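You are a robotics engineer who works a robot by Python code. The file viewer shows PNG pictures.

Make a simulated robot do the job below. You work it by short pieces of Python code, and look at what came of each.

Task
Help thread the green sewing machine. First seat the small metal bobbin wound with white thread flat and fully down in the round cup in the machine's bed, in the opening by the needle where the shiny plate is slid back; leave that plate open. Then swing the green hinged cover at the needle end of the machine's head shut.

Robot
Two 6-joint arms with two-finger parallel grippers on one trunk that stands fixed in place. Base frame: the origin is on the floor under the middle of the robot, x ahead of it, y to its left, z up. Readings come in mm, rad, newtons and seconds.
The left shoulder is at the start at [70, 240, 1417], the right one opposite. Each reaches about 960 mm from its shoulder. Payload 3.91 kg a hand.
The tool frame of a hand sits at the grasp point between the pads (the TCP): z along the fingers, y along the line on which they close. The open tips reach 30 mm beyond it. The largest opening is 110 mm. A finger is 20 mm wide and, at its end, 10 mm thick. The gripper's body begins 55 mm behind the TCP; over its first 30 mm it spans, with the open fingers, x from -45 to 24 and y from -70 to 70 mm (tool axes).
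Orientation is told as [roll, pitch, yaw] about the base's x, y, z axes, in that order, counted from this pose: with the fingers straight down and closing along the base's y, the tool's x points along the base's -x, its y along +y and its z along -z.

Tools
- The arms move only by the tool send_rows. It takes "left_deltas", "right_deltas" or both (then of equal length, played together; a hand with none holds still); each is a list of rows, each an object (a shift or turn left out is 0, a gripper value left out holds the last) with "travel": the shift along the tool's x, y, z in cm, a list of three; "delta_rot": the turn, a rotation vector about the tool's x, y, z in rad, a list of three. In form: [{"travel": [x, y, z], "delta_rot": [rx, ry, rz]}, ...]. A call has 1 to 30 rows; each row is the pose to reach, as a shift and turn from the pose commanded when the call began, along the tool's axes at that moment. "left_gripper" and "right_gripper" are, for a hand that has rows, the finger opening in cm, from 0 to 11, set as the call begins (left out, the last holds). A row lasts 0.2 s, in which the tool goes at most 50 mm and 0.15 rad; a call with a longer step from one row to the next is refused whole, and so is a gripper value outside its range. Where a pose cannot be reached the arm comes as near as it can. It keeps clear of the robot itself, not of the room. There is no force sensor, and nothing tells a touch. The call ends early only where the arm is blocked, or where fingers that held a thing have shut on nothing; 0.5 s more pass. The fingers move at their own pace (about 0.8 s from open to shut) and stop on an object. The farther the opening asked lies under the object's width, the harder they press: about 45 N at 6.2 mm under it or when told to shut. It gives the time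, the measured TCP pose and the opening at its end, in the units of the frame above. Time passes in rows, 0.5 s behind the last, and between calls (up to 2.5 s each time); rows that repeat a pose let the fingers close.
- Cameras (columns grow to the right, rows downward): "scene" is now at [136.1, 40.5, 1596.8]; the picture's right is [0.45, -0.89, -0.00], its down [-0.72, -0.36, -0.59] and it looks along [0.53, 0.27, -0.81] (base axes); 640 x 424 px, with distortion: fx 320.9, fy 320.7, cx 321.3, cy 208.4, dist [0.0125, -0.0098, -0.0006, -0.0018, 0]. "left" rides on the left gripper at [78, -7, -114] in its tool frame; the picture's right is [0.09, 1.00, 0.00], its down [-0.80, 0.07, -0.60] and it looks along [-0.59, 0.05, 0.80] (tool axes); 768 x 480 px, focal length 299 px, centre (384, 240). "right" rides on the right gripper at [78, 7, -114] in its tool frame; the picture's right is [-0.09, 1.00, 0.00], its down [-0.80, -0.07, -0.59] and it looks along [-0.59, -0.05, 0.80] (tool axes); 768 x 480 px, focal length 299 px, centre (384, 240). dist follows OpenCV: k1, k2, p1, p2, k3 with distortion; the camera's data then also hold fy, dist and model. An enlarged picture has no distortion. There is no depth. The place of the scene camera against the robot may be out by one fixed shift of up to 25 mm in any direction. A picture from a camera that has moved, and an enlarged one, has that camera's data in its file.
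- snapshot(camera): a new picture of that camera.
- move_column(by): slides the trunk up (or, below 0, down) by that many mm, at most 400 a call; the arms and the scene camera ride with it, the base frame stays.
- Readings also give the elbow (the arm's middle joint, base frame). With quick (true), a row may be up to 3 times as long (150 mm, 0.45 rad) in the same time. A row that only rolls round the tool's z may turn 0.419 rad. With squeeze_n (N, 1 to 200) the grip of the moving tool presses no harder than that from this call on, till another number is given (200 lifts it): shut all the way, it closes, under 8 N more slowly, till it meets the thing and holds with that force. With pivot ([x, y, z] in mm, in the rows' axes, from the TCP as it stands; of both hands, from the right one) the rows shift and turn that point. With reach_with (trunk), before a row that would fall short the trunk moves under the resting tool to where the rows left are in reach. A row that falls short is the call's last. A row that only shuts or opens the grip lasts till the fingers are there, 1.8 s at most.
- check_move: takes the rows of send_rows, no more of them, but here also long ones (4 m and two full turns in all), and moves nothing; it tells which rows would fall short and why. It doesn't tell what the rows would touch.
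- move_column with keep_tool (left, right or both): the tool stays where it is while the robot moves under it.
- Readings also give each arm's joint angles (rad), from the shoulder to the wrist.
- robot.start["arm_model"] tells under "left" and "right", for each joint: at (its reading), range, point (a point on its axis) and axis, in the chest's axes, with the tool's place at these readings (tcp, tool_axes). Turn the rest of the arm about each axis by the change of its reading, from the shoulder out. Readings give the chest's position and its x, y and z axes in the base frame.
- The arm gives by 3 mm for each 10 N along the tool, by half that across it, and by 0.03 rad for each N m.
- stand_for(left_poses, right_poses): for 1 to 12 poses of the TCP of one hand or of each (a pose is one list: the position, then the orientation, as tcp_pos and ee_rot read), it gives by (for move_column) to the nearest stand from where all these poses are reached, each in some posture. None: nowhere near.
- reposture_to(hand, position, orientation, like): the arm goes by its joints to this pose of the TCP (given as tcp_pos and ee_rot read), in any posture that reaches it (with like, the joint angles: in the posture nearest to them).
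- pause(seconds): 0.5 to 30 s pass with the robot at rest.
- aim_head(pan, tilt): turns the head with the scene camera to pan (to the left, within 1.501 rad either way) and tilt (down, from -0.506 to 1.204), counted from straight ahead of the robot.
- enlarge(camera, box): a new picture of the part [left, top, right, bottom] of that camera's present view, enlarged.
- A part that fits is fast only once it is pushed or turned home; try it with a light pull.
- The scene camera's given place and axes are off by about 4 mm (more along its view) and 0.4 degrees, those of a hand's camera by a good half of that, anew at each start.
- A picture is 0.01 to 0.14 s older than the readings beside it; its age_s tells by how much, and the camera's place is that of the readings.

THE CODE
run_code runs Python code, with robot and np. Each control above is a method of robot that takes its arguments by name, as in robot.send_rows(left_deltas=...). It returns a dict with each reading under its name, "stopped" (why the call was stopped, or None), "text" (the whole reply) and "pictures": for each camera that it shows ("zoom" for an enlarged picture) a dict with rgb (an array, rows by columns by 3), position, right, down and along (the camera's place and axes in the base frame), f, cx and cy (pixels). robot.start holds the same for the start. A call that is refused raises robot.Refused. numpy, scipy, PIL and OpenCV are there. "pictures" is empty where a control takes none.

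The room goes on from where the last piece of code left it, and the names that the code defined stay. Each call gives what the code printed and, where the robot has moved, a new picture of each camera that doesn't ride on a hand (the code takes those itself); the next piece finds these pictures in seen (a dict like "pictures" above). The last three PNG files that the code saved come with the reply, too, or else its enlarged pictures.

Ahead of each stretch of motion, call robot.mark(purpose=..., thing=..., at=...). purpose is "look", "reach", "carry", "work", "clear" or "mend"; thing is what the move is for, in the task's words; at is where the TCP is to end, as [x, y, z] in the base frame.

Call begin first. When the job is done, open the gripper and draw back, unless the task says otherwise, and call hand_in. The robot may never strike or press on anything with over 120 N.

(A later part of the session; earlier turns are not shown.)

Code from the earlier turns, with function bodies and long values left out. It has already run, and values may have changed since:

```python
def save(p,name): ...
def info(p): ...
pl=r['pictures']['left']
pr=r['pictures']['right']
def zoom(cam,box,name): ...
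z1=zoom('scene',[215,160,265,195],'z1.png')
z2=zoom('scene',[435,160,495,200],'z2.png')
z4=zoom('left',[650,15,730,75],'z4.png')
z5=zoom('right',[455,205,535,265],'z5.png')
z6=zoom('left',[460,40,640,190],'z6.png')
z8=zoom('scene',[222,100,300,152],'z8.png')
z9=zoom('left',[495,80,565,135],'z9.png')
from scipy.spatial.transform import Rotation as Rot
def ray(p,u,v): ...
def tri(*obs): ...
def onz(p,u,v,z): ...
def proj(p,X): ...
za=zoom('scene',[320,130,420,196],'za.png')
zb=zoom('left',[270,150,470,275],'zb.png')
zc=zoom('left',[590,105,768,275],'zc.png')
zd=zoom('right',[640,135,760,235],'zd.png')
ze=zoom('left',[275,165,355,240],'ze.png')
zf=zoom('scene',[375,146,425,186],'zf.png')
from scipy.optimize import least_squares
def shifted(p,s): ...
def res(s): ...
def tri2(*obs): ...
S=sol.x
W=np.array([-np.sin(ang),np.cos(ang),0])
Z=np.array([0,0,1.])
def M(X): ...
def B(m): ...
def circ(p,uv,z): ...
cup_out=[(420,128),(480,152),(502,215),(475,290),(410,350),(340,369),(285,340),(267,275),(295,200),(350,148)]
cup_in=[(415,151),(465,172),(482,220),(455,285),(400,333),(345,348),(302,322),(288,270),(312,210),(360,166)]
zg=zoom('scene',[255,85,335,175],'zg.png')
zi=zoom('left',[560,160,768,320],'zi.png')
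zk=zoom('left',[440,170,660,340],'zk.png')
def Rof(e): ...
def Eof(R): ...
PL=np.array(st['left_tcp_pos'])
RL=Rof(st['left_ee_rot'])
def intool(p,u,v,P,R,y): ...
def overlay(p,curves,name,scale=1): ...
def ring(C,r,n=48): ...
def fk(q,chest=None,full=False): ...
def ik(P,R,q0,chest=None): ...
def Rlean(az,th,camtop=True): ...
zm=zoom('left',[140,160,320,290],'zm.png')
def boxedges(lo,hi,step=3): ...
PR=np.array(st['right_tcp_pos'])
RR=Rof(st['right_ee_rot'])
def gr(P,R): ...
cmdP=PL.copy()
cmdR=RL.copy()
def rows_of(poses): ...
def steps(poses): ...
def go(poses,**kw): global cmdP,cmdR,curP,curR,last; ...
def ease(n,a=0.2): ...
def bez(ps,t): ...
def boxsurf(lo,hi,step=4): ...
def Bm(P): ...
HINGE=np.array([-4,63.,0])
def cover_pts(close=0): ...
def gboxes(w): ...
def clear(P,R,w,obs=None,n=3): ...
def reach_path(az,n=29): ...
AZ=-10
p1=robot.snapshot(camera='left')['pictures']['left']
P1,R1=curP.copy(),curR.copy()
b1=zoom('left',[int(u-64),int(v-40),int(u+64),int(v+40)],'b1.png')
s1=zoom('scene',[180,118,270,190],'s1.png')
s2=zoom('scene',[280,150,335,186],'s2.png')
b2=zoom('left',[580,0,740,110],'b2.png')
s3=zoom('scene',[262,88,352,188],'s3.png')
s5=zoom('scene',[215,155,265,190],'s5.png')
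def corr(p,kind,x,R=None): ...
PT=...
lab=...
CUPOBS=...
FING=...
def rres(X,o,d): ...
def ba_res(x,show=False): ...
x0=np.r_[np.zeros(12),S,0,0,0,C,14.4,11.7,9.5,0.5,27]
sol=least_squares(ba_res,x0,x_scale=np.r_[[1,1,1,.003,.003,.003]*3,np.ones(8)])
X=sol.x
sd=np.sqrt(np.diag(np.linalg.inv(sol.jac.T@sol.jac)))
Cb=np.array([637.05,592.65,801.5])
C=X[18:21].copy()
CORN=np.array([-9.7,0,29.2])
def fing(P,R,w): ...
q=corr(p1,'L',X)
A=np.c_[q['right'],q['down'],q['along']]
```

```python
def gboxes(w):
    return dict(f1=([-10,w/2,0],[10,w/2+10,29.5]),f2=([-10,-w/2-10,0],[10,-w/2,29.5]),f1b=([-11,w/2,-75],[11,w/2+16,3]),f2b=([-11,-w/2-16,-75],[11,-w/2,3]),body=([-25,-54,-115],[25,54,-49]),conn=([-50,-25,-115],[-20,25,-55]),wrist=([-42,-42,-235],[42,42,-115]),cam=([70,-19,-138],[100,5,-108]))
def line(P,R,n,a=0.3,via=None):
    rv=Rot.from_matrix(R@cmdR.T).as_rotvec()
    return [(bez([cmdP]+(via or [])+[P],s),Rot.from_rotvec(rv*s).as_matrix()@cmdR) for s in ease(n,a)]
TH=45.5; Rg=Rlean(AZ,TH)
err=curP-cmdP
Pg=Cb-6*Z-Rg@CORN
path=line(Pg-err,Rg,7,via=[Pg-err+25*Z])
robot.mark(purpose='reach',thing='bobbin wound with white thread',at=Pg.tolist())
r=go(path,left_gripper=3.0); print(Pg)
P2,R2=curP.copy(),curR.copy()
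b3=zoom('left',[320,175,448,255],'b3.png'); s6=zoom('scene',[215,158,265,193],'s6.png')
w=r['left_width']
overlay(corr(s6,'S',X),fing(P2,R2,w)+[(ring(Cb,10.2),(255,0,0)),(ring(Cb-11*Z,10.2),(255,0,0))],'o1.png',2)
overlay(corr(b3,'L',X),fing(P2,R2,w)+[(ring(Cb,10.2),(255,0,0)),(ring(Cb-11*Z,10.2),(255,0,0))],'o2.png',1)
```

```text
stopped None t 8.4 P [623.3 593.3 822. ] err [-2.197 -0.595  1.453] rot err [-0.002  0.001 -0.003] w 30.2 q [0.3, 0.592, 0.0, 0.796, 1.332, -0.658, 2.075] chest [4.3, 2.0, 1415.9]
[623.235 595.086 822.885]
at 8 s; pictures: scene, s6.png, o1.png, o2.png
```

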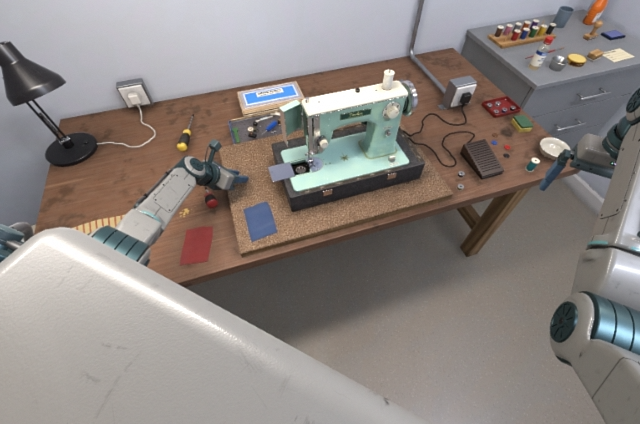

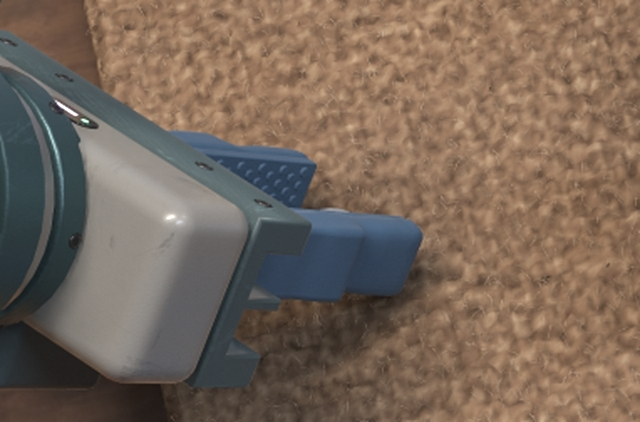

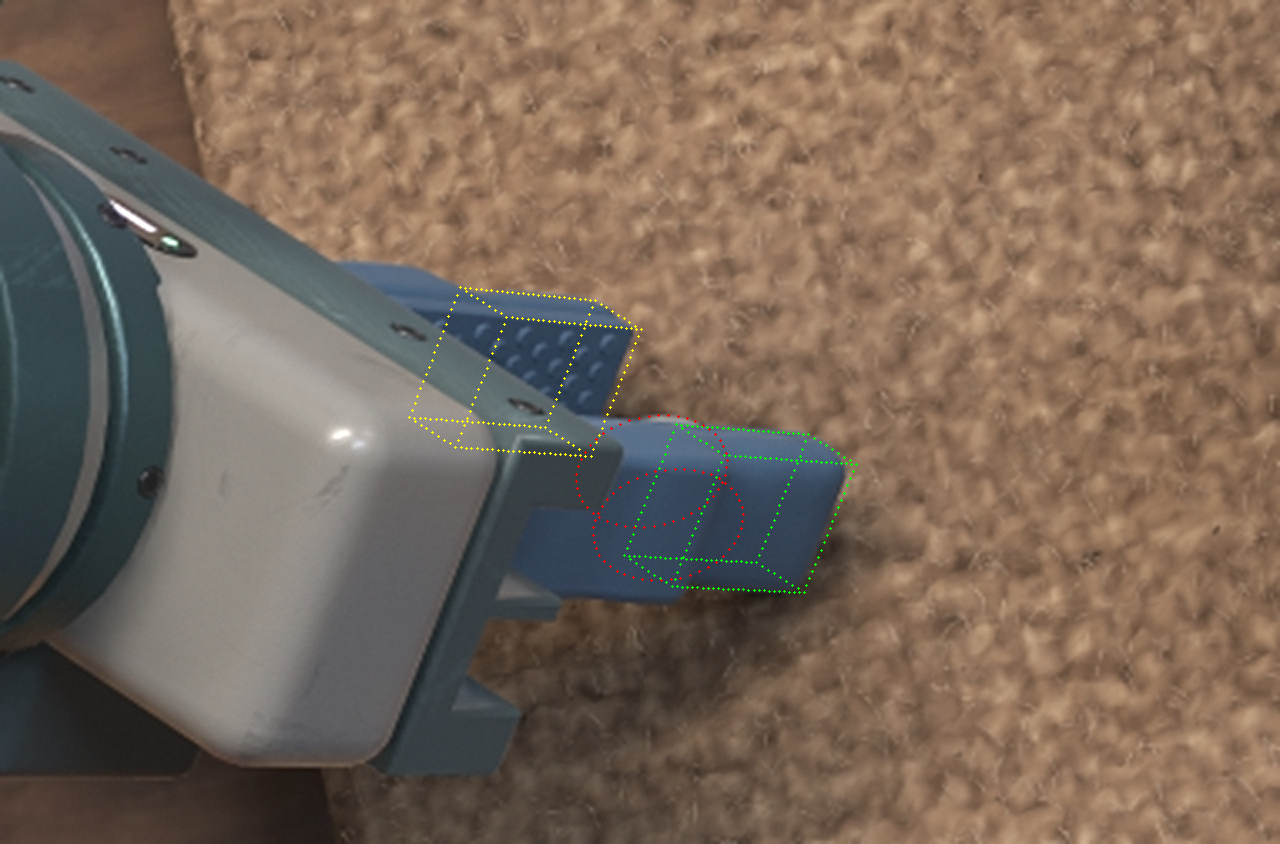

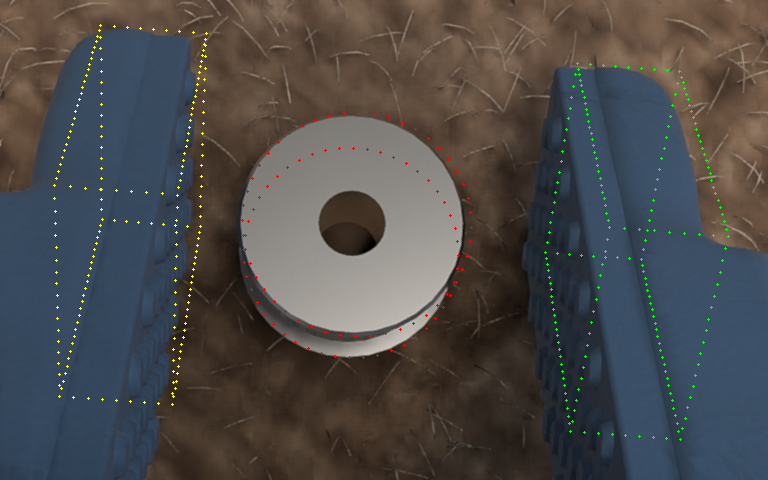

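```python
def Acam(p): return np.c_[p['right'],p['down'],p['along']]
for p,P,R in ((pl,PL,RL),(b1,P1,R1),(b3,P2,R2)):
    print(R.T@(p['position']-P)); print((R.T@Acam(p)).T.round(4).tolist())
print(RR.T@(pr['position']-PR),(RR.T@Acam(pr)).T.round(4).tolist())
rt=np.array([np.sin(np.radians(5)),np.cos(np.radians(5)),0]); rad=np.array([rt[1],-rt[0],0]); a_=np.arcsin(0.5945)
al=-rad*np.sin(a_)+Z*np.cos(a_); AMNT=np.c_[rt,np.cross(al,rt),al]; TMNT=np.array([78,-6.8,-114.])
def tcp_of(p):
    R=Rot.from_matrix(Acam(p)@AMNT.T).as_matrix(); return p['position']-R@TMNT,R
for p in (pl,b1,b3): print(tcp_of(p)[0],Eof(tcp_of(p)[1]))
print(cmdP,Eof(cmdR))
PT['bob'].append(('L',b3,352,223))
FING=[('L',zk,207,63,*tcp_of(zk),110,1,1),('L',zk,179,148,*tcp_of(zk),110,1,-1),('L',zm,546,56,*tcp_of(zk),110,-1,1),('L',zm,563,172,*tcp_of(zk),110,-1,-1),
('L',b1,627,83,*tcp_of(b1),36.2,1,1),('L',b1,192,47,*tcp_of(b1),36.2,-1,1),('S',s5,222,62,*tcp_of(b1),36.2,-1,1),
('L',b3,558,68,*tcp_of(b3),30.2,1,1),('L',b3,191,37,*tcp_of(b3),30.2,-1,1),('S',s6,317,164,*tcp_of(b3),30.2,-1,1)]
sol=least_squares(ba_res,X,x_scale=np.r_[[1,1,1,.003,.003,.003]*3,np.ones(8)]); X=sol.x
print(X,np.sqrt(np.diag(np.linalg.inv(sol.jac.T@sol.jac))),sol.cost); ba_res(X,True)
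Cb=tri(*[(corr(p,k,X),u,v) for k,p,u,v in PT['bob']])[0]
Pt,Rt=tcp_of(b3); CORN=np.array([-X[23],0,X[25]]); print('corner - bobbin top',Pt+Rt@CORN-Cb)
print(circ(corr(b3,'L',X),[(241,223),(352,116),(463,224),(352,332)],Cb[2]))
```

```text
[  77.429   -5.386 -114.251]
[[0.09, 0.9959, 0.0019], [-0.8007, 0.0735, -0.5945], [-0.5922, 0.052, 0.8041]]
[  78.118   -5.33  -113.941]
[[0.0869, 0.9962, -0.0], [-0.8004, 0.0698, -0.5955], [-0.5932, 0.0518, 0.8033]]
[  76.567   -6.671 -112.387]
[[0.0877, 0.9961, 0.001], [-0.8005, 0.0712, -0.5951], [-0.5928, 0.0515, 0.8037]]
[  76.7    6.4 -113.6] [[-0.0873, 0.9962, -0.0005], [-0.8014, -0.0705, -0.594], [-0.5918, -0.0514, 0.8045]]
[ 725.674  240.424 1100.753] [-0.001  0.002  0.003]
[607.709 593.46  885.615] [0.005 0.82  2.972]
[623.331 593.216 819.826] [0.003 0.792 2.967]
[625.497 593.895 820.547] [0.    0.794 2.967]
[  1.746  -0.41   -0.162   0.     -0.001  -0.002  -0.179   0.089   0.498
   0.     -0.001   0.     -1.402  -4.91   -4.116  -0.003   0.005   0.002
 711.997 404.197 857.715  14.49   11.795   9.474   0.985  29.336] [0.288 0.743 0.984 0.002 0.002 0.001 1.501 1.239 1.476 0.002 0.002 0.002
 2.272 2.232 2.314 0.002 0.002 0.002 0.45  0.209 0.846 0.154 0.164 0.141
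 0.195 0.926] 15.602724855766587
bob [637.028 591.492 800.212] [-213.93   111.132  800.212] [0.18, 0.2, 0.13, 0.02, 0.15]
screw [729.273 354.768 869.891] [ 18.687   8.97  869.891] [0.14, 0.16, 0.08]
pb [671.137 400.39  869.913] [-54.681   0.121 869.913] [0.3, 0.1, 0.29]
pc [715.798 444.849 869.271] [-54.538  63.139 869.271] [0.04, 0.2, 0.22]
pa [708.967 362.928 869.841] [ -1.442   0.382 869.841] [0.1, 0.11, 0.16]
h1 [757.802 340.722 869.807] [ 48.792  19.211 869.807] [0.05, 0.05]
h2 [767.063 331.433 869.453] [ 61.909  19.191 869.453] [0.12, 0.12]
star [809.261 300.558 870.904] [113.579  27.198 870.904] [0.77, 0.02, 0.78]
brown [1017.948  -52.961  770.265] [511.119 -75.214 770.265] [0.03, 0.03]
cov_t [ 697.901  431.729 1073.569] [ -57.916   41.207 1073.569] [0.05, 0.05]
cov_b [697.876 432.379 953.338] [-58.393  41.648 953.338] [0.11, 0.11]
knob [ 746.429  390.635 1095.913] [   5.456   46.464 1095.913] [0.08, 0.08]
lab0 [847.732 166.487 869.154] [235.585 -40.401 869.154] [0.14, 0.06, 0.18]
lab1 [863.169 139.918 869.15 ] [265.288 -48.272 869.15 ] [0.12, 0.09, 0.06]
lab2 [816.79  154.613 856.718] [222.102 -70.677 856.718] [0.09, 0.02, 0.08]
lab3 [835.908 135.297 856.82 ] [249.279 -70.817 856.82 ] [0.16, 0.19, 0.17]
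cup [-0.1  0.1  0.1 -0.4 -0.3  0.2  0.1 -0.1 -0.3 -0.2 -0.   0.3  0.3 -0.5
 -0.4  0.3  0.  -0.  -0.3 -0.3]
cup [-0.  -0.2  0.1  0.1  0.2  0.5  0.3 -0.1  0.1 -0.1]
cup [-0.1  0.3  0.3 -0.3  0.1  0.   0.   0.3 -0.2  0.2  0.1]
fing 0.09
fing 0.13
fing 0.13
fing 0.17
fing 0.08
fing 0.01
fing 0.51
fing 0.02
fing 0.1
fing 0.52
corner - bobbin top [ 0.304 -0.828 -7.734]
(array([636.931, 591.58 , 800.212]), np.float64(9.895334217872843), np.float64(0.009914103478127451))
at 8 s; pictures: none, as the robot has not moved
```

```python
tgt=cmdP+np.array([-0.2,0.8,0.8])
robot.mark(purpose='reach',thing='bobbin wound with white thread',at=(Pt+tgt-cmdP).tolist())
r=go([(tgt,cmdR)],left_gripper=0,squeeze_n=15)
b4=zoom('left',[330,175,434,240],'b4.png'); s7=zoom('scene',[215,158,265,193],'s7.png')
print(tcp_of(b4)[0])
```

```text
stopped None t 9.5 P [622.5 595.6 822.8] err [-2.797  0.905  1.453] rot err [ 0.    -0.002 -0.003] w 19.7 q [0.297, 0.593, 0.0, 0.799, 1.339, -0.653, 2.07] chest [4.1, 2.0, 1415.9]
[622.913 594.155 821.297]
at 10 s; pictures: scene, b4.png, s7.png
```

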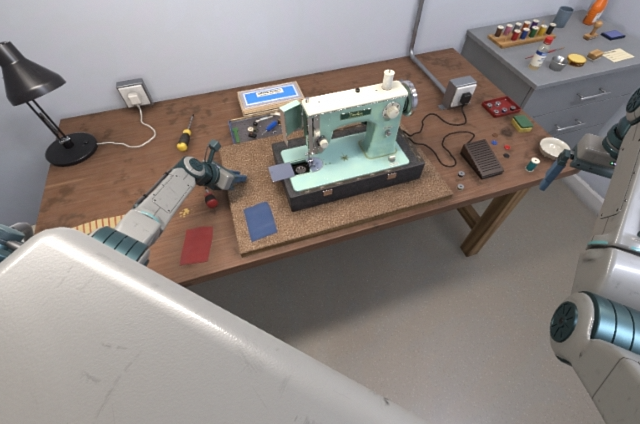

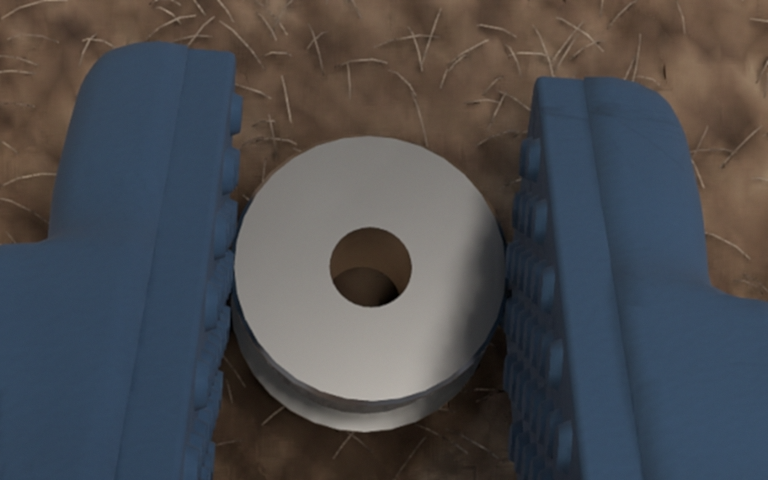

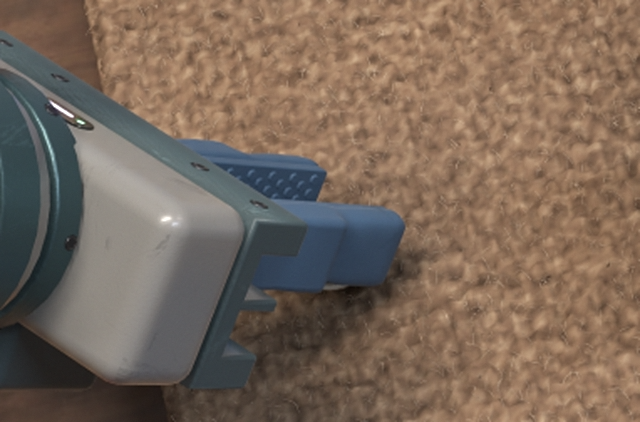

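```python
O=np.array([708.9,362.8,0])
def cover_pts(close=0):
    P=boxsurf([0,0,953],[55,20,1074],3); P=P[P[:,2]>=953+P[:,1]*1.5]
    e1=np.array([-0.927,-0.376,0]); e2=np.array([-0.376,0.927,0])
    Q=np.array([-6.0,61.8,0])+P[:,:1]*e1+P[:,1:2]*e2+P[:,2:]*Z
    return Bm(HINGE+Rot.from_rotvec(Z*np.radians(close)).apply(Q-HINGE))
OBS=dict(head=Bm(boxsurf([-3,0,945],[60,62,1084])),topknob=Bm(boxsurf([0,40,1084],[14,54,1097])),tension=Bm(boxsurf([20,-26,970],[47,0,1005])),lever=Bm(boxsurf([8,-24,1010],[22,0,1060])),
 foot=Bm(boxsurf([0,18,870],[20,50,954],3)),plate=Bm(boxsurf([-122,0,868.5],[-53.2,62.6,870],1.5)),cover=cover_pts(0),
 ledge=Bm(boxsurf([-55,-20,860],[0,4.3,868.5],1.5)),nplate=Bm(boxsurf([0,0,868.5],[10,62.6,870],1.5)))
s2c=corr(s2,'S',X); o,d=ray(s2c,303,52)
for w_ in (25,31,40,45):
    t=(w_-(o-O)@W)/(d@W); print('thumb screw',M(o+t*d))
OBS['screw']=Bm(boxsurf([-13,25,905],[0,38,930],2))
Pt,Rt=tcp_of(b4)
cb,rb,_=circ(corr(b4,'L',X),[(235,267),(371,136),(506,268),(371,401)],Cb[2]); print(cb,rb)
BOB=Rt.T@(cb-Pt); print('bobbin top in tool',BOB, Pt+Rt@CORN-cb)
err=Pt-cmdP; print(err, M(C))
Rc=cmdR.copy(); Ph=C+29*Z-Rt@BOB
path=line(Ph-err,Rc,15,a=0.25,via=[cmdP+[0,0,110],np.array([590,560,950]),np.array([610,405,935])])
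print(steps(path).max(0))
for P,R in path:
    bb=P+err+R@BOB-11*Z; print(P.round(),M(bb).round(),clear(P+err,R,20))
print('final',clear(C+7.5*Z-Rt@BOB,Rt,24,n=6))
print(robot.check_move(left_deltas=rows_of(path))['text'])
```

```text
thumb screw [ -9.474  25.    924.033]
thumb screw [ -7.954  31.    917.973]
thumb screw [ -5.675  40.    908.881]
thumb screw [ -4.409  45.    903.831]
[637.508 591.54  800.212] 9.960908348432945
bobbin top in tool [-4.776 -0.002 25.329] [-0.396  0.074 -6.162]
[-2.384 -0.539 -0.05 ] [-27.269  31.56  858.27 ]
[28.891  0.   ]
[625. 595. 827.] [-212.  111.  794.] [(86.1, 'plate', 'body'), (90.7, 'plate', 'f1b'), (95.1, 'plate', 'f1')]
[625. 594. 841.] [-212.  111.  809.] [(85.7, 'plate', 'f1b'), (88.4, 'plate', 'f1'), (88.7, 'plate', 'body')]
[623. 592. 862.] [-212.  108.  830.] [(79.2, 'plate', 'f1'), (81.7, 'plate', 'f1b'), (96.1, 'plate', 'body')]
[620. 585. 886.] [-209.  101.  854.] [(71.5, 'plate', 'f1'), (80.9, 'plate', 'f1b'), (98.6, 'plate', 'f2')]
[616. 573. 906.] [-204.   90.  874.] [(66.0, 'plate', 'f1'), (82.2, 'plate', 'f1b'), (90.6, 'plate', 'f2')]
[613. 556. 920.] [-194.   76.  888.] [(61.3, 'plate', 'f1'), (81.0, 'plate', 'f2'), (82.1, 'plate', 'f1b')]
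[612. 535. 928.] [-179.   60.  896.] [(55.1, 'plate', 'f1'), (69.3, 'plate', 'f2'), (76.1, 'plate', 'f1b')]
[614. 510. 933.] [-160.   43.  900.] [(44.0, 'plate', 'f1'), (56.2, 'plate', 'f2'), (65.8, 'plate', 'f1b')]
[620. 483. 933.] [-137.   28.  901.] [(35.4, 'plate', 'f1'), (41.0, 'plate', 'f2'), (55.7, 'plate', 'f1b')]
[631. 456. 930.] [-110.   17.  898.] [(32.6, 'plate', 'f1'), (32.6, 'plate', 'f2'), (50.6, 'plate', 'f1b')]
[646. 432. 925.] [-83.  11. 893.] [(27.5, 'plate', 'f1'), (27.5, 'plate', 'f2'), (33.4, 'ledge', 'f1')]
[666. 416. 919.] [-57.  14. 887.] [(21.0, 'plate', 'f1'), (21.0, 'plate', 'f2'), (22.5, 'ledge', 'f1')]
[684. 409. 913.] [-40.  21. 881.] [(12.0, 'screw', 'f1'), (15.5, 'plate', 'f2'), (16.9, 'ledge', 'f1')]
[696. 408. 910.] [-30.  29. 877.] [(5.5, 'screw', 'f1'), (8.1, 'foot', 'f1'), (9.6, 'cover', 'cam')]
[700. 408. 908.] [-27.  32. 876.] [(3.6, 'screw', 'f1'), (5.3, 'foot', 'f1'), (6.5, 'cover', 'cam')]
final [(2.8, 'ledge', 'f1'), (2.9, 'plate', 'f2'), (3.8, 'foot', 'f1'), (5.1, 'nplate', 'f1'), (6.9, 'plate', 'f2b'), (7.0, 'cover', 'cam')]
every row is in reach
at 10 s; pictures: scene
```

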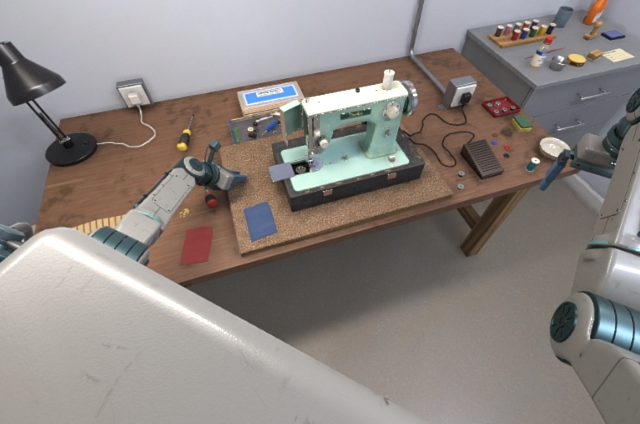

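```python
C=X[18:21].copy()
h=np.array([np.cos(np.radians(AZ)),np.sin(np.radians(AZ)),0]); lat=np.cross(Z,h)
Ph=C+29*Z-9*h-Rt@BOB
path=line(Ph-err,Rc,15,a=0.25,via=[cmdP+[0,0,110],np.array([605,550,945]),np.array([625,410,930])])
print(min(clear(P+err,R,20,n=1) for P,R in path))
robot.mark(purpose='carry',thing='bobbin wound with white thread',at=(C+7*Z-Rt@BOB).tolist())
r=go(path)
p5=robot.snapshot(camera='left')['pictures']['left']; save(p5,'l.png')
b5=zoom('left',[300,150,476,260],'b5.png'); s8=zoom('scene',[275,140,335,180],'s8.png')
print(tcp_of(b5)[0],Ph)
```

```text
[(10.2, 'screw', 'f1')]
stopped None t 13.1 P [688.9 410.1 911.1] err [-2.022  1.185  3.25 ] rot err [-0.002  0.    -0.003] w 18.9 q [0.281, 0.375, 0.0, 1.299, 0.627, -0.836, 2.765] chest [4.9, 1.2, 1415.7]
[689.226 410.251 909.277] [688.539 408.375 907.799]
at 13 s; pictures: scene, l.png, b5.png, s8.png
```

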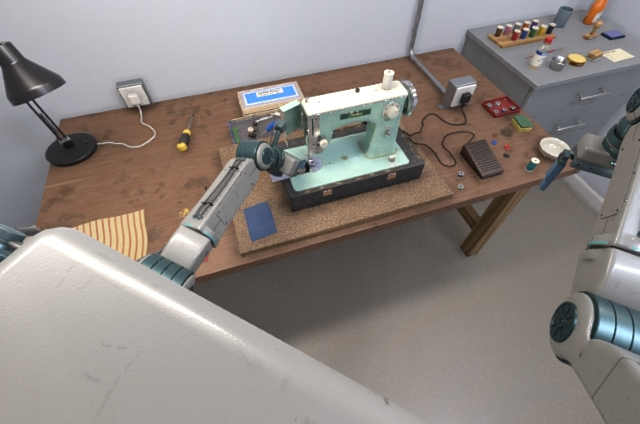

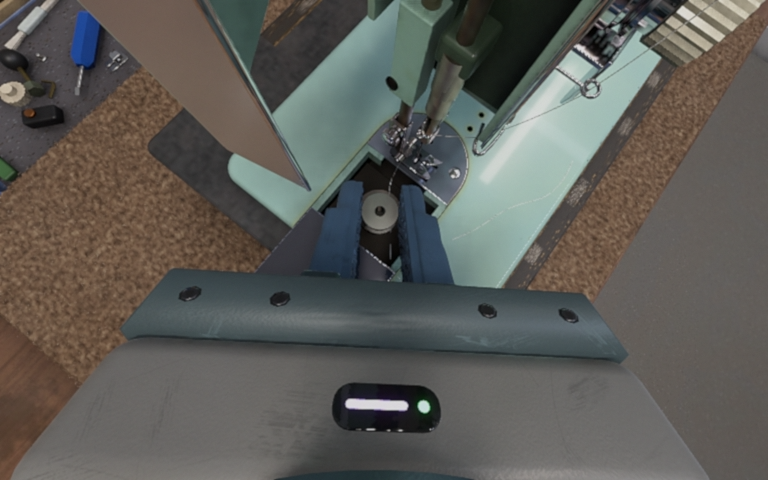

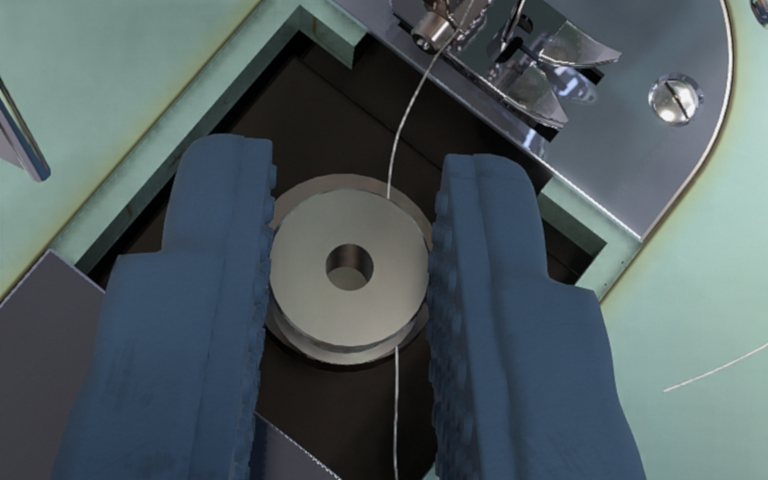

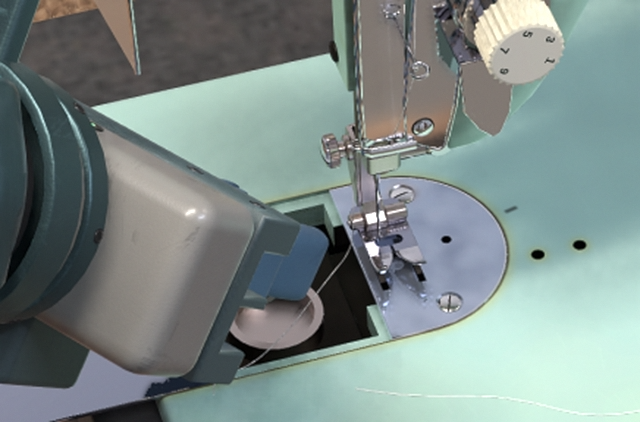

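```python
b6=zoom('left',[330,175,434,240],'b6.png')
PT['screw']+= [('L',b5,676,100),('S',s8,450,302)]; PT['pa'].append(('L',b5,641,238)); PT['pc'].append(('L',b5,50,248)); PT['cov_b']+=[('L',b5,43,179),('S',s8,137,74)]
CUPOBS.append(('L',b5,[(277,199),(300,183),(345,173),(385,182),(410,199),(429,222)],[]))
sol=least_squares(ba_res,X,x_scale=np.r_[[1,1,1,.003,.003,.003]*3,np.ones(8)]); X=sol.x
print(X,np.sqrt(np.diag(np.linalg.inv(sol.jac.T@sol.jac))),sol.cost); ba_res(X,True)
C=X[18:21].copy(); CORN=np.array([-X[23],0,X[25]])
Cb=tri(*[(corr(p,k,X),u,v) for k,p,u,v in PT['bob']])[0]
P4,R4=tcp_of(b4); cb,rb,_=circ(corr(b4,'L',X),[(235,267),(371,136),(506,268),(371,401)],Cb[2]); BOB=R4.T@(cb-P4); print(rb,BOB,P4+R4@CORN-cb)
Pt,Rt=tcp_of(b6); bt=Pt+Rt@BOB; print('bob top - cup',bt-C)
overlay(corr(b6,'L',X),[(ring(bt,rb),(255,0,0)),(ring(bt-11*Z,rb),(255,255,0)),(ring(C,X[21]),(0,255,0)),(ring(C,X[22]),(0,255,255))],'o1.png',1.5)
```

```text
[  1.479  -2.534   2.625  -0.003   0.002  -0.001  -0.134  -0.204   0.716
   0.     -0.001  -0.     -1.456  -0.612 -10.459  -0.004   0.002  -0.001
 712.762 404.683 856.251  14.42   11.763   9.462   0.797  31.683] [0.263 0.483 0.799 0.002 0.001 0.001 1.5   1.223 1.475 0.002 0.002 0.002
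 2.081 1.869 1.832 0.002 0.002 0.002 0.395 0.181 0.742 0.141 0.164 0.14
 0.185 0.571] 37.30254985842141
bob [638.328 590.893 799.544] [-211.188  111.384  799.544] [0.29, 0.37, 0.1, 0.16, 0.28]
screw [729.928 355.604 868.101] [ 19.957   9.781 868.101] [0.39, 0.2, 0.34, 0.71, 0.15]
pb [672.067 400.837 868.397] [-52.941   0.852 868.397] [0.32, 0.27, 0.17]
pc [716.634 445.387 867.765] [-52.929  63.867 867.765] [0.19, 0.35, 0.26, 0.58]
pa [709.829 363.794 868.089] [ -0.046   1.36  868.089] [0.22, 0.12, 0.42, 0.62]
h1 [758.51  341.472 868.023] [ 50.161  19.998 868.023] [0.03, 0.03]
h2 [767.745 332.209 867.673] [ 63.241  19.978 867.673] [0.04, 0.04]
star [809.838 301.429 869.12 ] [114.77   27.978 869.12 ] [0.76, 0.08, 0.79]
brown [1020.172  -51.797  766.824] [513.267 -73.062 766.824] [0.01, 0.01]
cov_t [ 698.383  432.433 1070.704] [ -56.675   41.801 1070.704] [0.06, 0.06]
cov_b [698.709 433.55  950.135] [-57.234  42.822 950.135] [0.71, 0.18, 0.27, 0.46]
knob [ 747.41   391.904 1092.498] [   6.651   47.811 1092.498] [0.12, 0.12]
lab0 [848.08  167.789 867.367] [236.309 -39.479 867.367] [0.2, 0.07, 0.23]
lab1 [863.616 141.289 867.203] [266.032 -47.231 867.203] [0.12, 0.14, 0.12]
lab2 [817.2   156.007 854.854] [222.804 -69.645 854.854] [0.1, 0.09, 0.17]
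lab3 [836.388 136.73  854.832] [250.003 -69.708 854.832] [0.12, 0.2, 0.19]
cup [-0.1  0.   0.  -0.4 -0.3  0.3  0.2  0.  -0.2 -0.2 -0.1  0.2  0.3 -0.5
 -0.4  0.3  0.1  0.1 -0.3 -0.2]
cup [-0.  -0.2  0.1  0.1  0.2  0.5  0.2 -0.1  0.1 -0. ]
cup [-0.2  0.2  0.2 -0.2  0.3  0.1 -0.1  0.2 -0.2  0.3  0.1]
cup [ 0.4  0.3  0.1 -0.2 -0.5 -0.6]
fing 0.16
fing 0.18
fing 0.38
fing 0.52
fing 0.22
fing 0.18
fing 0.65
fing 0.31
fing 0.21
fing 0.78
9.838082823379104 [-4.201  0.185 26.88 ] [-0.188  0.227 -7.12 ]
bob top - cup [-7.597  2.467 31.195]
at 13 s; pictures: b6.png, o1.png
```

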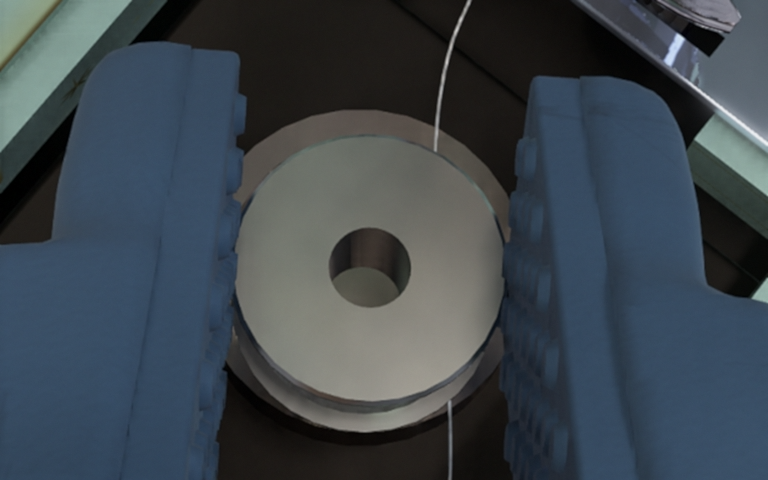

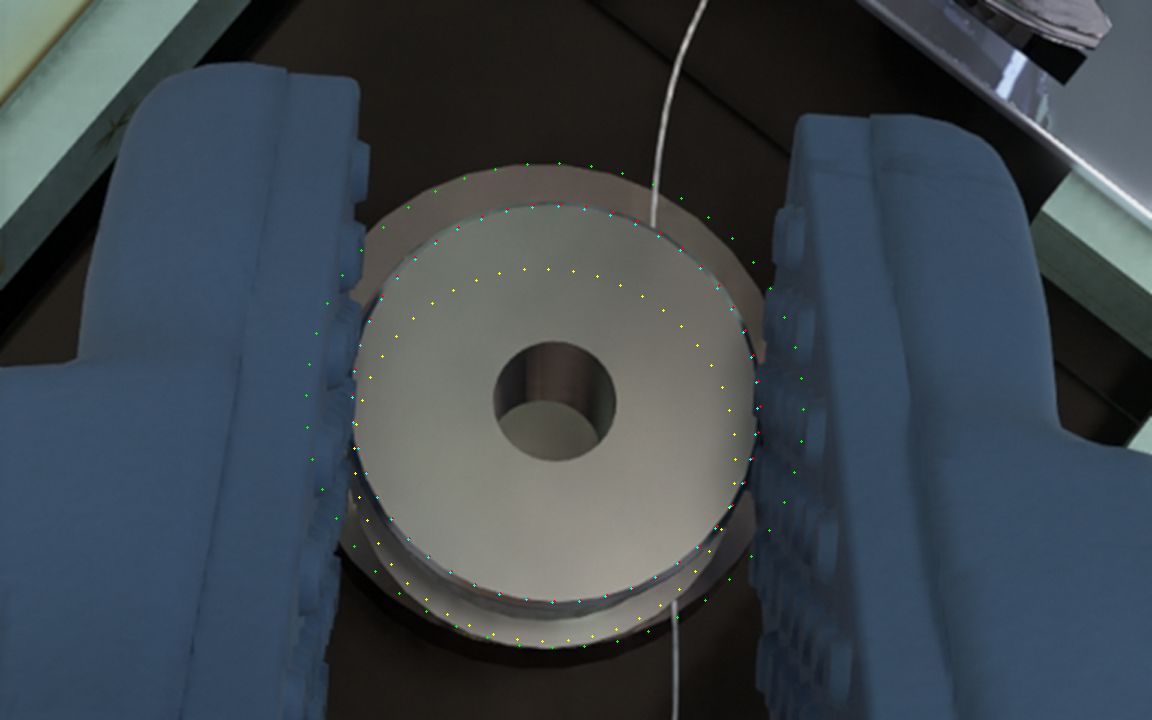

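```python
CUPOBS[-1]=('L',b6,[(246,158),(290,124),(330,112),(366,109),(420,122),(470,152),(509,195),(229,365),(499,366),(262,400),(470,395)],[])
def key(k,p): return (k,)+tuple(np.round(p['position'],1))
def run_ba(x0,show=True):
    keys=sorted({key(o[0],o[1]) for obs in list(PT.values())+[CUPOBS,FING] for o in obs})
    def cor(p,k,x):
        q=corr(p,k,x); kk=key(k,p)
        if kk in keys: i=26+3*keys.index(kk); q['position']=q['position']+x[i:i+3]
        return q
    def dP(p,x):
        i=26+3*keys.index(key('L',p)); return x[i:i+3]
    def f(x,show=False):
        out=[]
        for n,obs in PT.items():
            ob=[(cor(p,k,x),u,v) for k,p,u,v in obs]; out+=list(np.array(tri2(*ob))/0.3)
            if show: Xp,e=tri(*ob); print(n,Xp,e)
        Cc=x[18:21]
        for k,p,oo,ii in CUPOBS:
            q=cor(p,k,x); rr=[]
            for uv,rad in ((oo,x[21]),(ii,x[22])): rr+=[np.linalg.norm(onz(q,u,v,Cc[2])-Cc)-rad for u,v in uv]
            out+=list(np.array(rr)/0.4)
            if show: print('cup',np.round(rr,1))
        for k,p,u,v,hp,w,sd,wh in FING:
            P,R=tcp_of(hp); Xp=P+dP(hp,x)+R@np.array([wh*x[23],sd*(w/2+x[24]),x[25]]); e=rres(Xp,*ray(cor(p,k,x),u,v)); out+=list(e/0.3)
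        out+=list(x[0:3]/1.7)+list(x[3:6]/0.003)+list(x[6:9]/1.7)+list(x[9:12]/0.003)+list(x[12:15]/12)+list(x[15:18]/0.005)+list(x[26:]/0.7)+[(x[25]-29.6)/0.6]
        return np.array(out)
    x=np.r_[x0[:26],np.zeros(3*len(keys))]
    s=least_squares(f,x,x_scale=np.r_[[1,1,1,.003,.003,.003]*3,np.ones(len(x)-18)])
    if show: f(s.x,True)
    print(s.x[:26],s.cost); print([(k[0],s.x[26+3*i:29+3*i].round(1).tolist()) for i,k in enumerate(keys)])
    return s.x,cor,dP
FING=[('L',zk,207,63,zk,110,1,1),('L',zk,179,148,zk,110,1,-1),('L',zm,546,56,zk,110,-1,1),('L',zm,563,172,zk,110,-1,-1),
('L',b1,627,83,b1,36,1,1),('L',b1,192,47,b1,36,-1,1),('S',s5,222,62,b1,36,-1,1),
('L',b3,558,68,b3,30,1,1),('L',b3,191,37,b3,30,-1,1),('S',s6,317,164,b3,30,-1,1)]
XX,cor,dP=run_ba(X)
C=XX[18:21].copy(); CORN=np.array([-XX[23],0,XX[25]])
q=cor(b6,'L',XX); Pt,Rt=tcp_of(b6); Pt=Pt+dP(b6,XX)
print('corner-cup',Pt+Rt@CORN-C)
for dz in (28,29,30,31,32):
    cb,rb,_=circ(q,[(235,267),(371,136),(506,268),(371,401)],C[2]+dz); print(cb-C,rb)
```

```text
bob [636.954 591.78  800.882] [0.18, 0.29, 0.14, 0.16, 0.07]
screw [729.104 355.44  869.658] [0.18, 0.13, 0.1, 0.29, 0.31]
pb [671.021 401.043 869.62 ] [0.26, 0.14, 0.19]
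pc [715.767 445.619 869.025] [0.16, 0.23, 0.13, 0.28]
pa [708.906 363.618 869.514] [0.06, 0.04, 0.18, 0.18]
h1 [757.708 341.414 869.478] [0.05, 0.05]
h2 [766.978 332.127 869.121] [0.12, 0.12]
star [809.079 301.266 870.819] [0.65, 0.05, 0.67]
brown [1017.942  -52.333  770.277] [0.0, 0.0]
cov_t [ 697.59   432.799 1072.791] [0.04, 0.04]
cov_b [697.504 433.423 952.439] [0.52, 0.22, 0.24, 0.38]
knob [ 746.56   391.895 1094.891] [0.05, 0.05]
lab0 [847.589 167.292 868.887] [0.17, 0.07, 0.18]
lab1 [863.059 140.727 868.849] [0.12, 0.1, 0.06]
lab2 [816.668 155.455 856.359] [0.09, 0.06, 0.08]
lab3 [835.813 136.138 856.447] [0.13, 0.2, 0.16]
cup [-0.1  0.1  0.1 -0.3 -0.3  0.2  0.1 -0.1 -0.3 -0.2 -0.   0.3  0.4 -0.4
 -0.4  0.3  0.  -0.1 -0.3 -0.3]
cup [-0.1 -0.1  0.1  0.1  0.2  0.4  0.2  0.   0.1 -0.1]
cup [-0.1  0.2  0.2 -0.3  0.1 -0.   0.   0.2 -0.2  0.2  0.1]
cup [-0.2  0.1  0.1  0.1 -0.1 -0.1  0.2 -0.   0.1  0.1 -0. ]
[  1.421  -0.965   0.039  -0.002   0.001  -0.002   0.059  -0.016   0.379
  -0.     -0.     -0.     -4.843  -4.151  -7.643  -0.002   0.001  -0.
 711.873 404.873 857.469  14.507  11.798   9.484   1.058  29.711] 25.583356893722055
[('L', [0.0, 0.5, -0.5]), ('L', [-0.1, 0.2, 0.4]), ('L', [-0.4, 0.2, -0.2]), ('L', [0.4, -0.9, 0.3]), ('R', [0.0, 0.0, -0.1]), ('S', [0.1, 0.1, -0.1]), ('S', [0.2, 0.1, 0.3]), ('S', [-0.2, -0.4, -0.4]), ('S', [-0.1, 0.2, 0.2])]
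corner-cup [-7.933  1.834 24.544]
[-6.793  1.528 28.   ] 10.128696425963764
[-7.041  1.609 29.   ] 10.065333050730178
[-7.289  1.69  30.   ] 10.001969675551242
[-7.538  1.771 31.   ] 9.938606300379686
[-7.786  1.852 32.   ] 9.87524292522449
at 13 s; pictures: none, as the robot has not moved
```

```python
cb,rb,_=circ(q,[(235,267),(371,136),(506,268),(371,401)],C[2]+30.1); BOBc=Acam(q).T@(cb-q['position'])
tgt=cmdP+np.array([7.3,-1.7,-16.5])
r=go(line(tgt,Rc,5,via=[cmdP+[7.3,-1.7,-6]]))
b7=zoom('left',[330,175,434,240],'b7.png'); s9=zoom('scene',[275,145,335,185],'s9.png'); b8=zoom('left',[300,130,476,240],'b8.png')
def corL(p):
    q=corr(p,'L',XX); q['position']=q['position']+dP(b6,XX); return q
q7=corL(b7); bt=q7['position']+Acam(q7)@BOBc; print('bob-cup',bt-C)
overlay(q7,[(ring(bt,rb),(255,0,0)),(ring(bt-11*Z,rb),(255,255,0)),(ring(C,XX[21]),(0,255,0)),(ring(C,XX[22]),(0,255,255))],'o1.png',1.5)
```

```text
stopped None t 14.4 P [695.7 409.2 893.3] err [-2.522  1.985  1.95 ] rot err [-0.002  0.    -0.003] w 18.9 q [0.3, 0.356, 0.0, 1.23, 0.635, -0.796, 2.723] chest [5.0, 1.2, 1415.7]
bob-cup [-0.541 -1.652 13.251]
at 14 s; pictures: scene, s9.png, b8.png, o1.png
```

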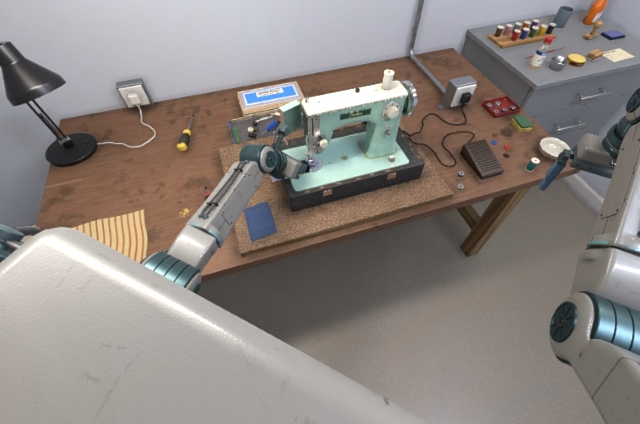

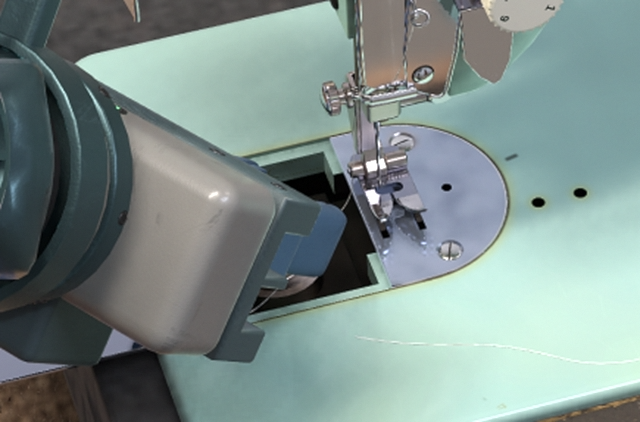

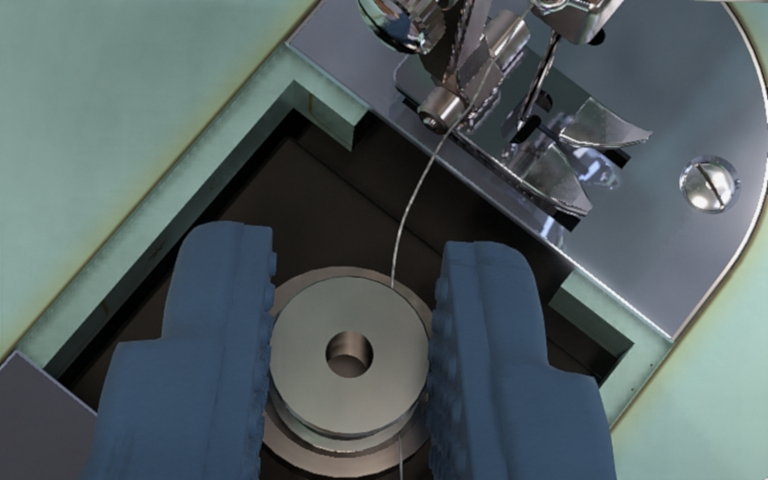

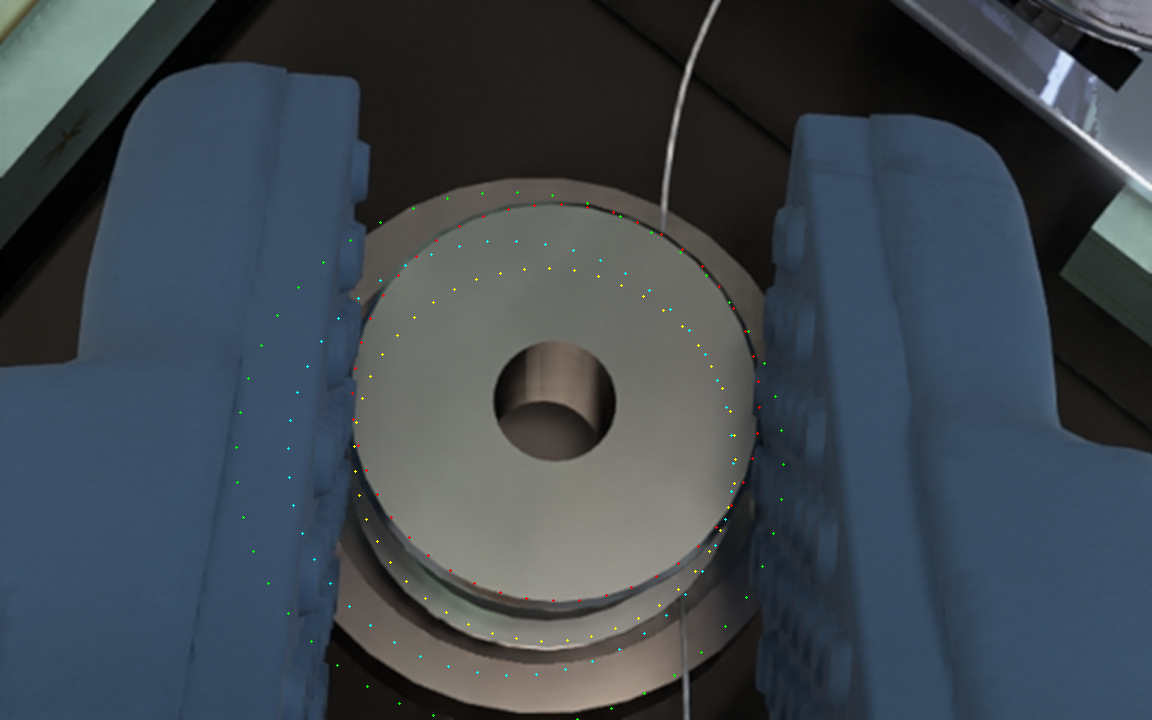

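```python
oo=np.array([(367,232),(450,191),(545,178),(640,197),(764,290),(335,625),(430,692),(545,713),(650,692),(750,625)])/1.5
for dz in (12,13,13.5,14,15):
    cc,rr,sd=circ(q7,oo,bt[2]-dz); print(dz,bt-cc,rr,sd)
# local pose from known marks
K={n:tri(*[(cor(p,k,XX),u,v) for k,p,u,v in PT[n]])[0] for n in ('screw','pa','pc','pb','cov_b','cov_t','knob')}
def locate(p,obs):
    q=corL(p)
    s=least_squares(lambda t:np.concatenate([rres(K[n],*ray(shifted(q,t),*uv)) for n,uv in obs.items()]),np.zeros(3)); print('shift',s.x,np.abs(s.fun).max()); return s.x
t=locate(b8,dict(screw=(709,184),pa=(672,340),pc=(17,350))); print(bt+t-C)
t=locate(b5,dict(screw=(676,100),pa=(641,238),pc=(50,248)))
```

```text
12 [-0.818 -0.08  12.   ] 14.52668596140925 0.06950970015180387
13 [-1.055 -0.004 13.   ] 14.61228664662522 0.06991929653025451
13.5 [-1.173  0.033 13.5  ] 14.655086989212913 0.07012409471952145
14 [-1.292  0.071 14.   ] 14.697887331833767 0.07032889290877295
15 [-1.528  0.147 15.   ] 14.783488017024188 0.07073848928727604
shift [-0.52   1.542 -0.176] 0.09548280500078477
[-1.061 -0.11  13.076]
shift [-0.011 -0.125 -0.07 ] 0.29760686452064533
at 14 s; pictures: none, as the robot has not moved
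```

```python
tgt=cmdP+np.array([0.9,0,-6.2])
r=go(line(tgt,Rc,4,via=[cmdP+[0.9,0,-1.5]]))
b9=zoom('left',[330,175,434,240],'b9.png'); s10=zoom('scene',[275,145,335,185],'s10.png'); b10=zoom('left',[290,130,482,250],'b10.png')
```

```text
stopped None t 15.4 P [697.5 407.9 887.4] err [-1.622  0.685  2.25 ] rot err [-0.002  0.    -0.003] w 18.9 q [0.304, 0.351, 0.0, 1.21, 0.639, -0.782, 2.71] chest [5.2, 1.1, 1415.7]
at 16 s; pictures: scene, b9.png, s10.png, b10.png
```

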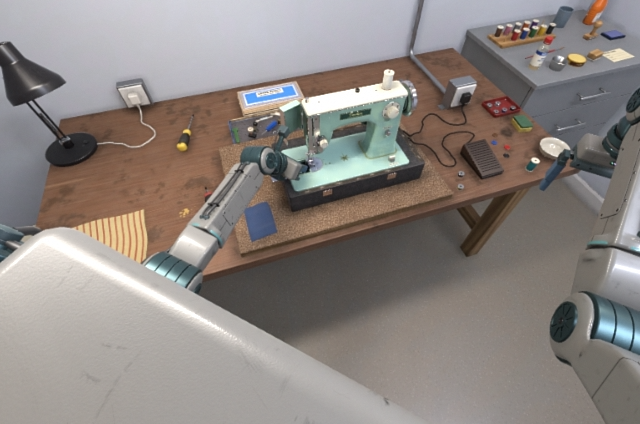

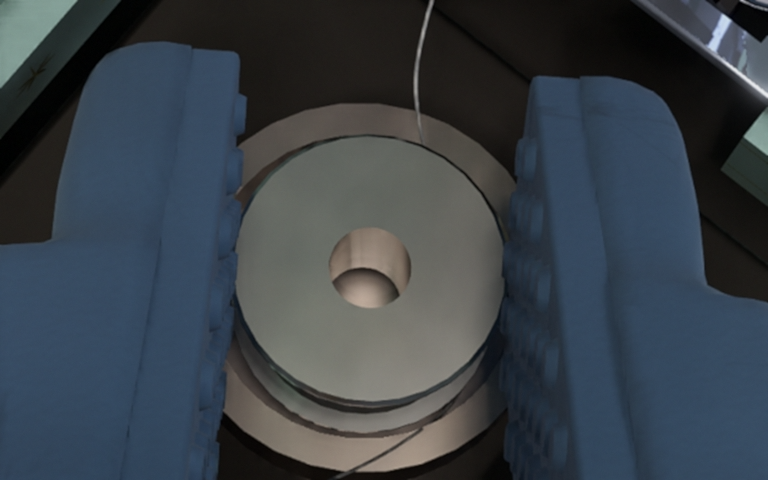

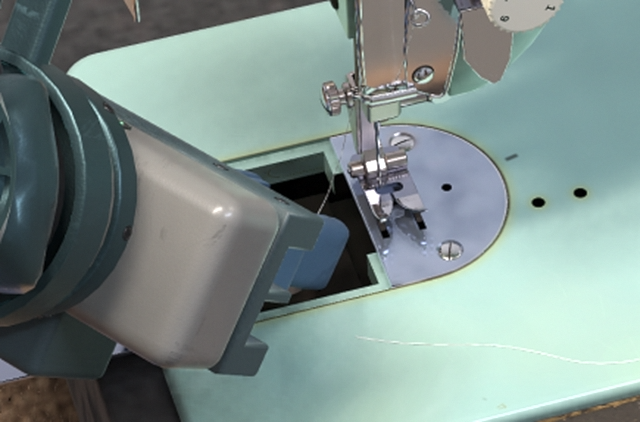

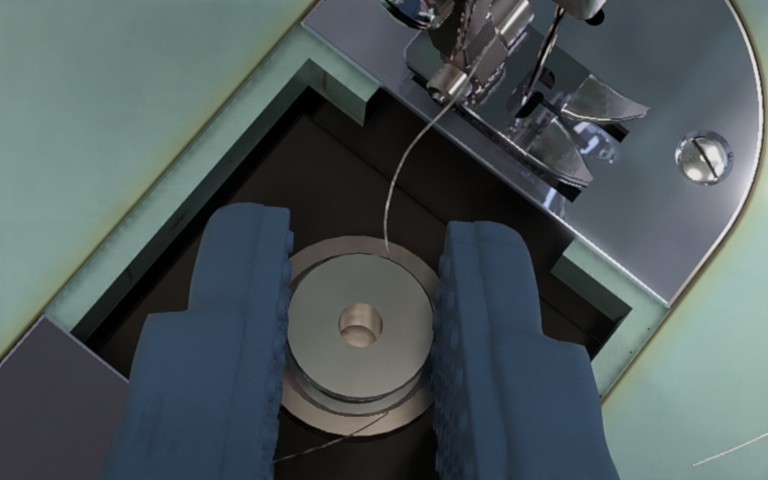

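```python
t=locate(b10,dict(screw=(704,157),pa=(669,306),pc=(45,314))); q9=shifted(corL(b9),t); bt=q9['position']+Acam(q9)@BOBc; print(bt-C)
assert bt[2]-C[2]<8.5 and np.linalg.norm((bt-C)[:2])<1.7
robot.mark(purpose='clear',thing='bobbin wound with white thread',at=curP.tolist())
r=go([(cmdP,cmdR)],left_gripper=2.45)
b11=zoom('left',[330,175,434,240],'b11.png'); b12=zoom('left',[290,130,482,250],'b12.png')
```

```text
shift [-0.021  0.832 -0.163] 0.09167553881709978
[-0.319 -0.329  6.939]
stopped None t 16.4 P [697.3 408.  887.3] err [-1.822  0.785  2.15 ] rot err [-0.003  0.001 -0.003] w 24.0 q [0.304, 0.351, 0.0, 1.21, 0.641, -0.784, 2.71] chest [5.0, 1.1, 1415.7]
at 17 s; pictures: scene, b11.png, b12.png
```

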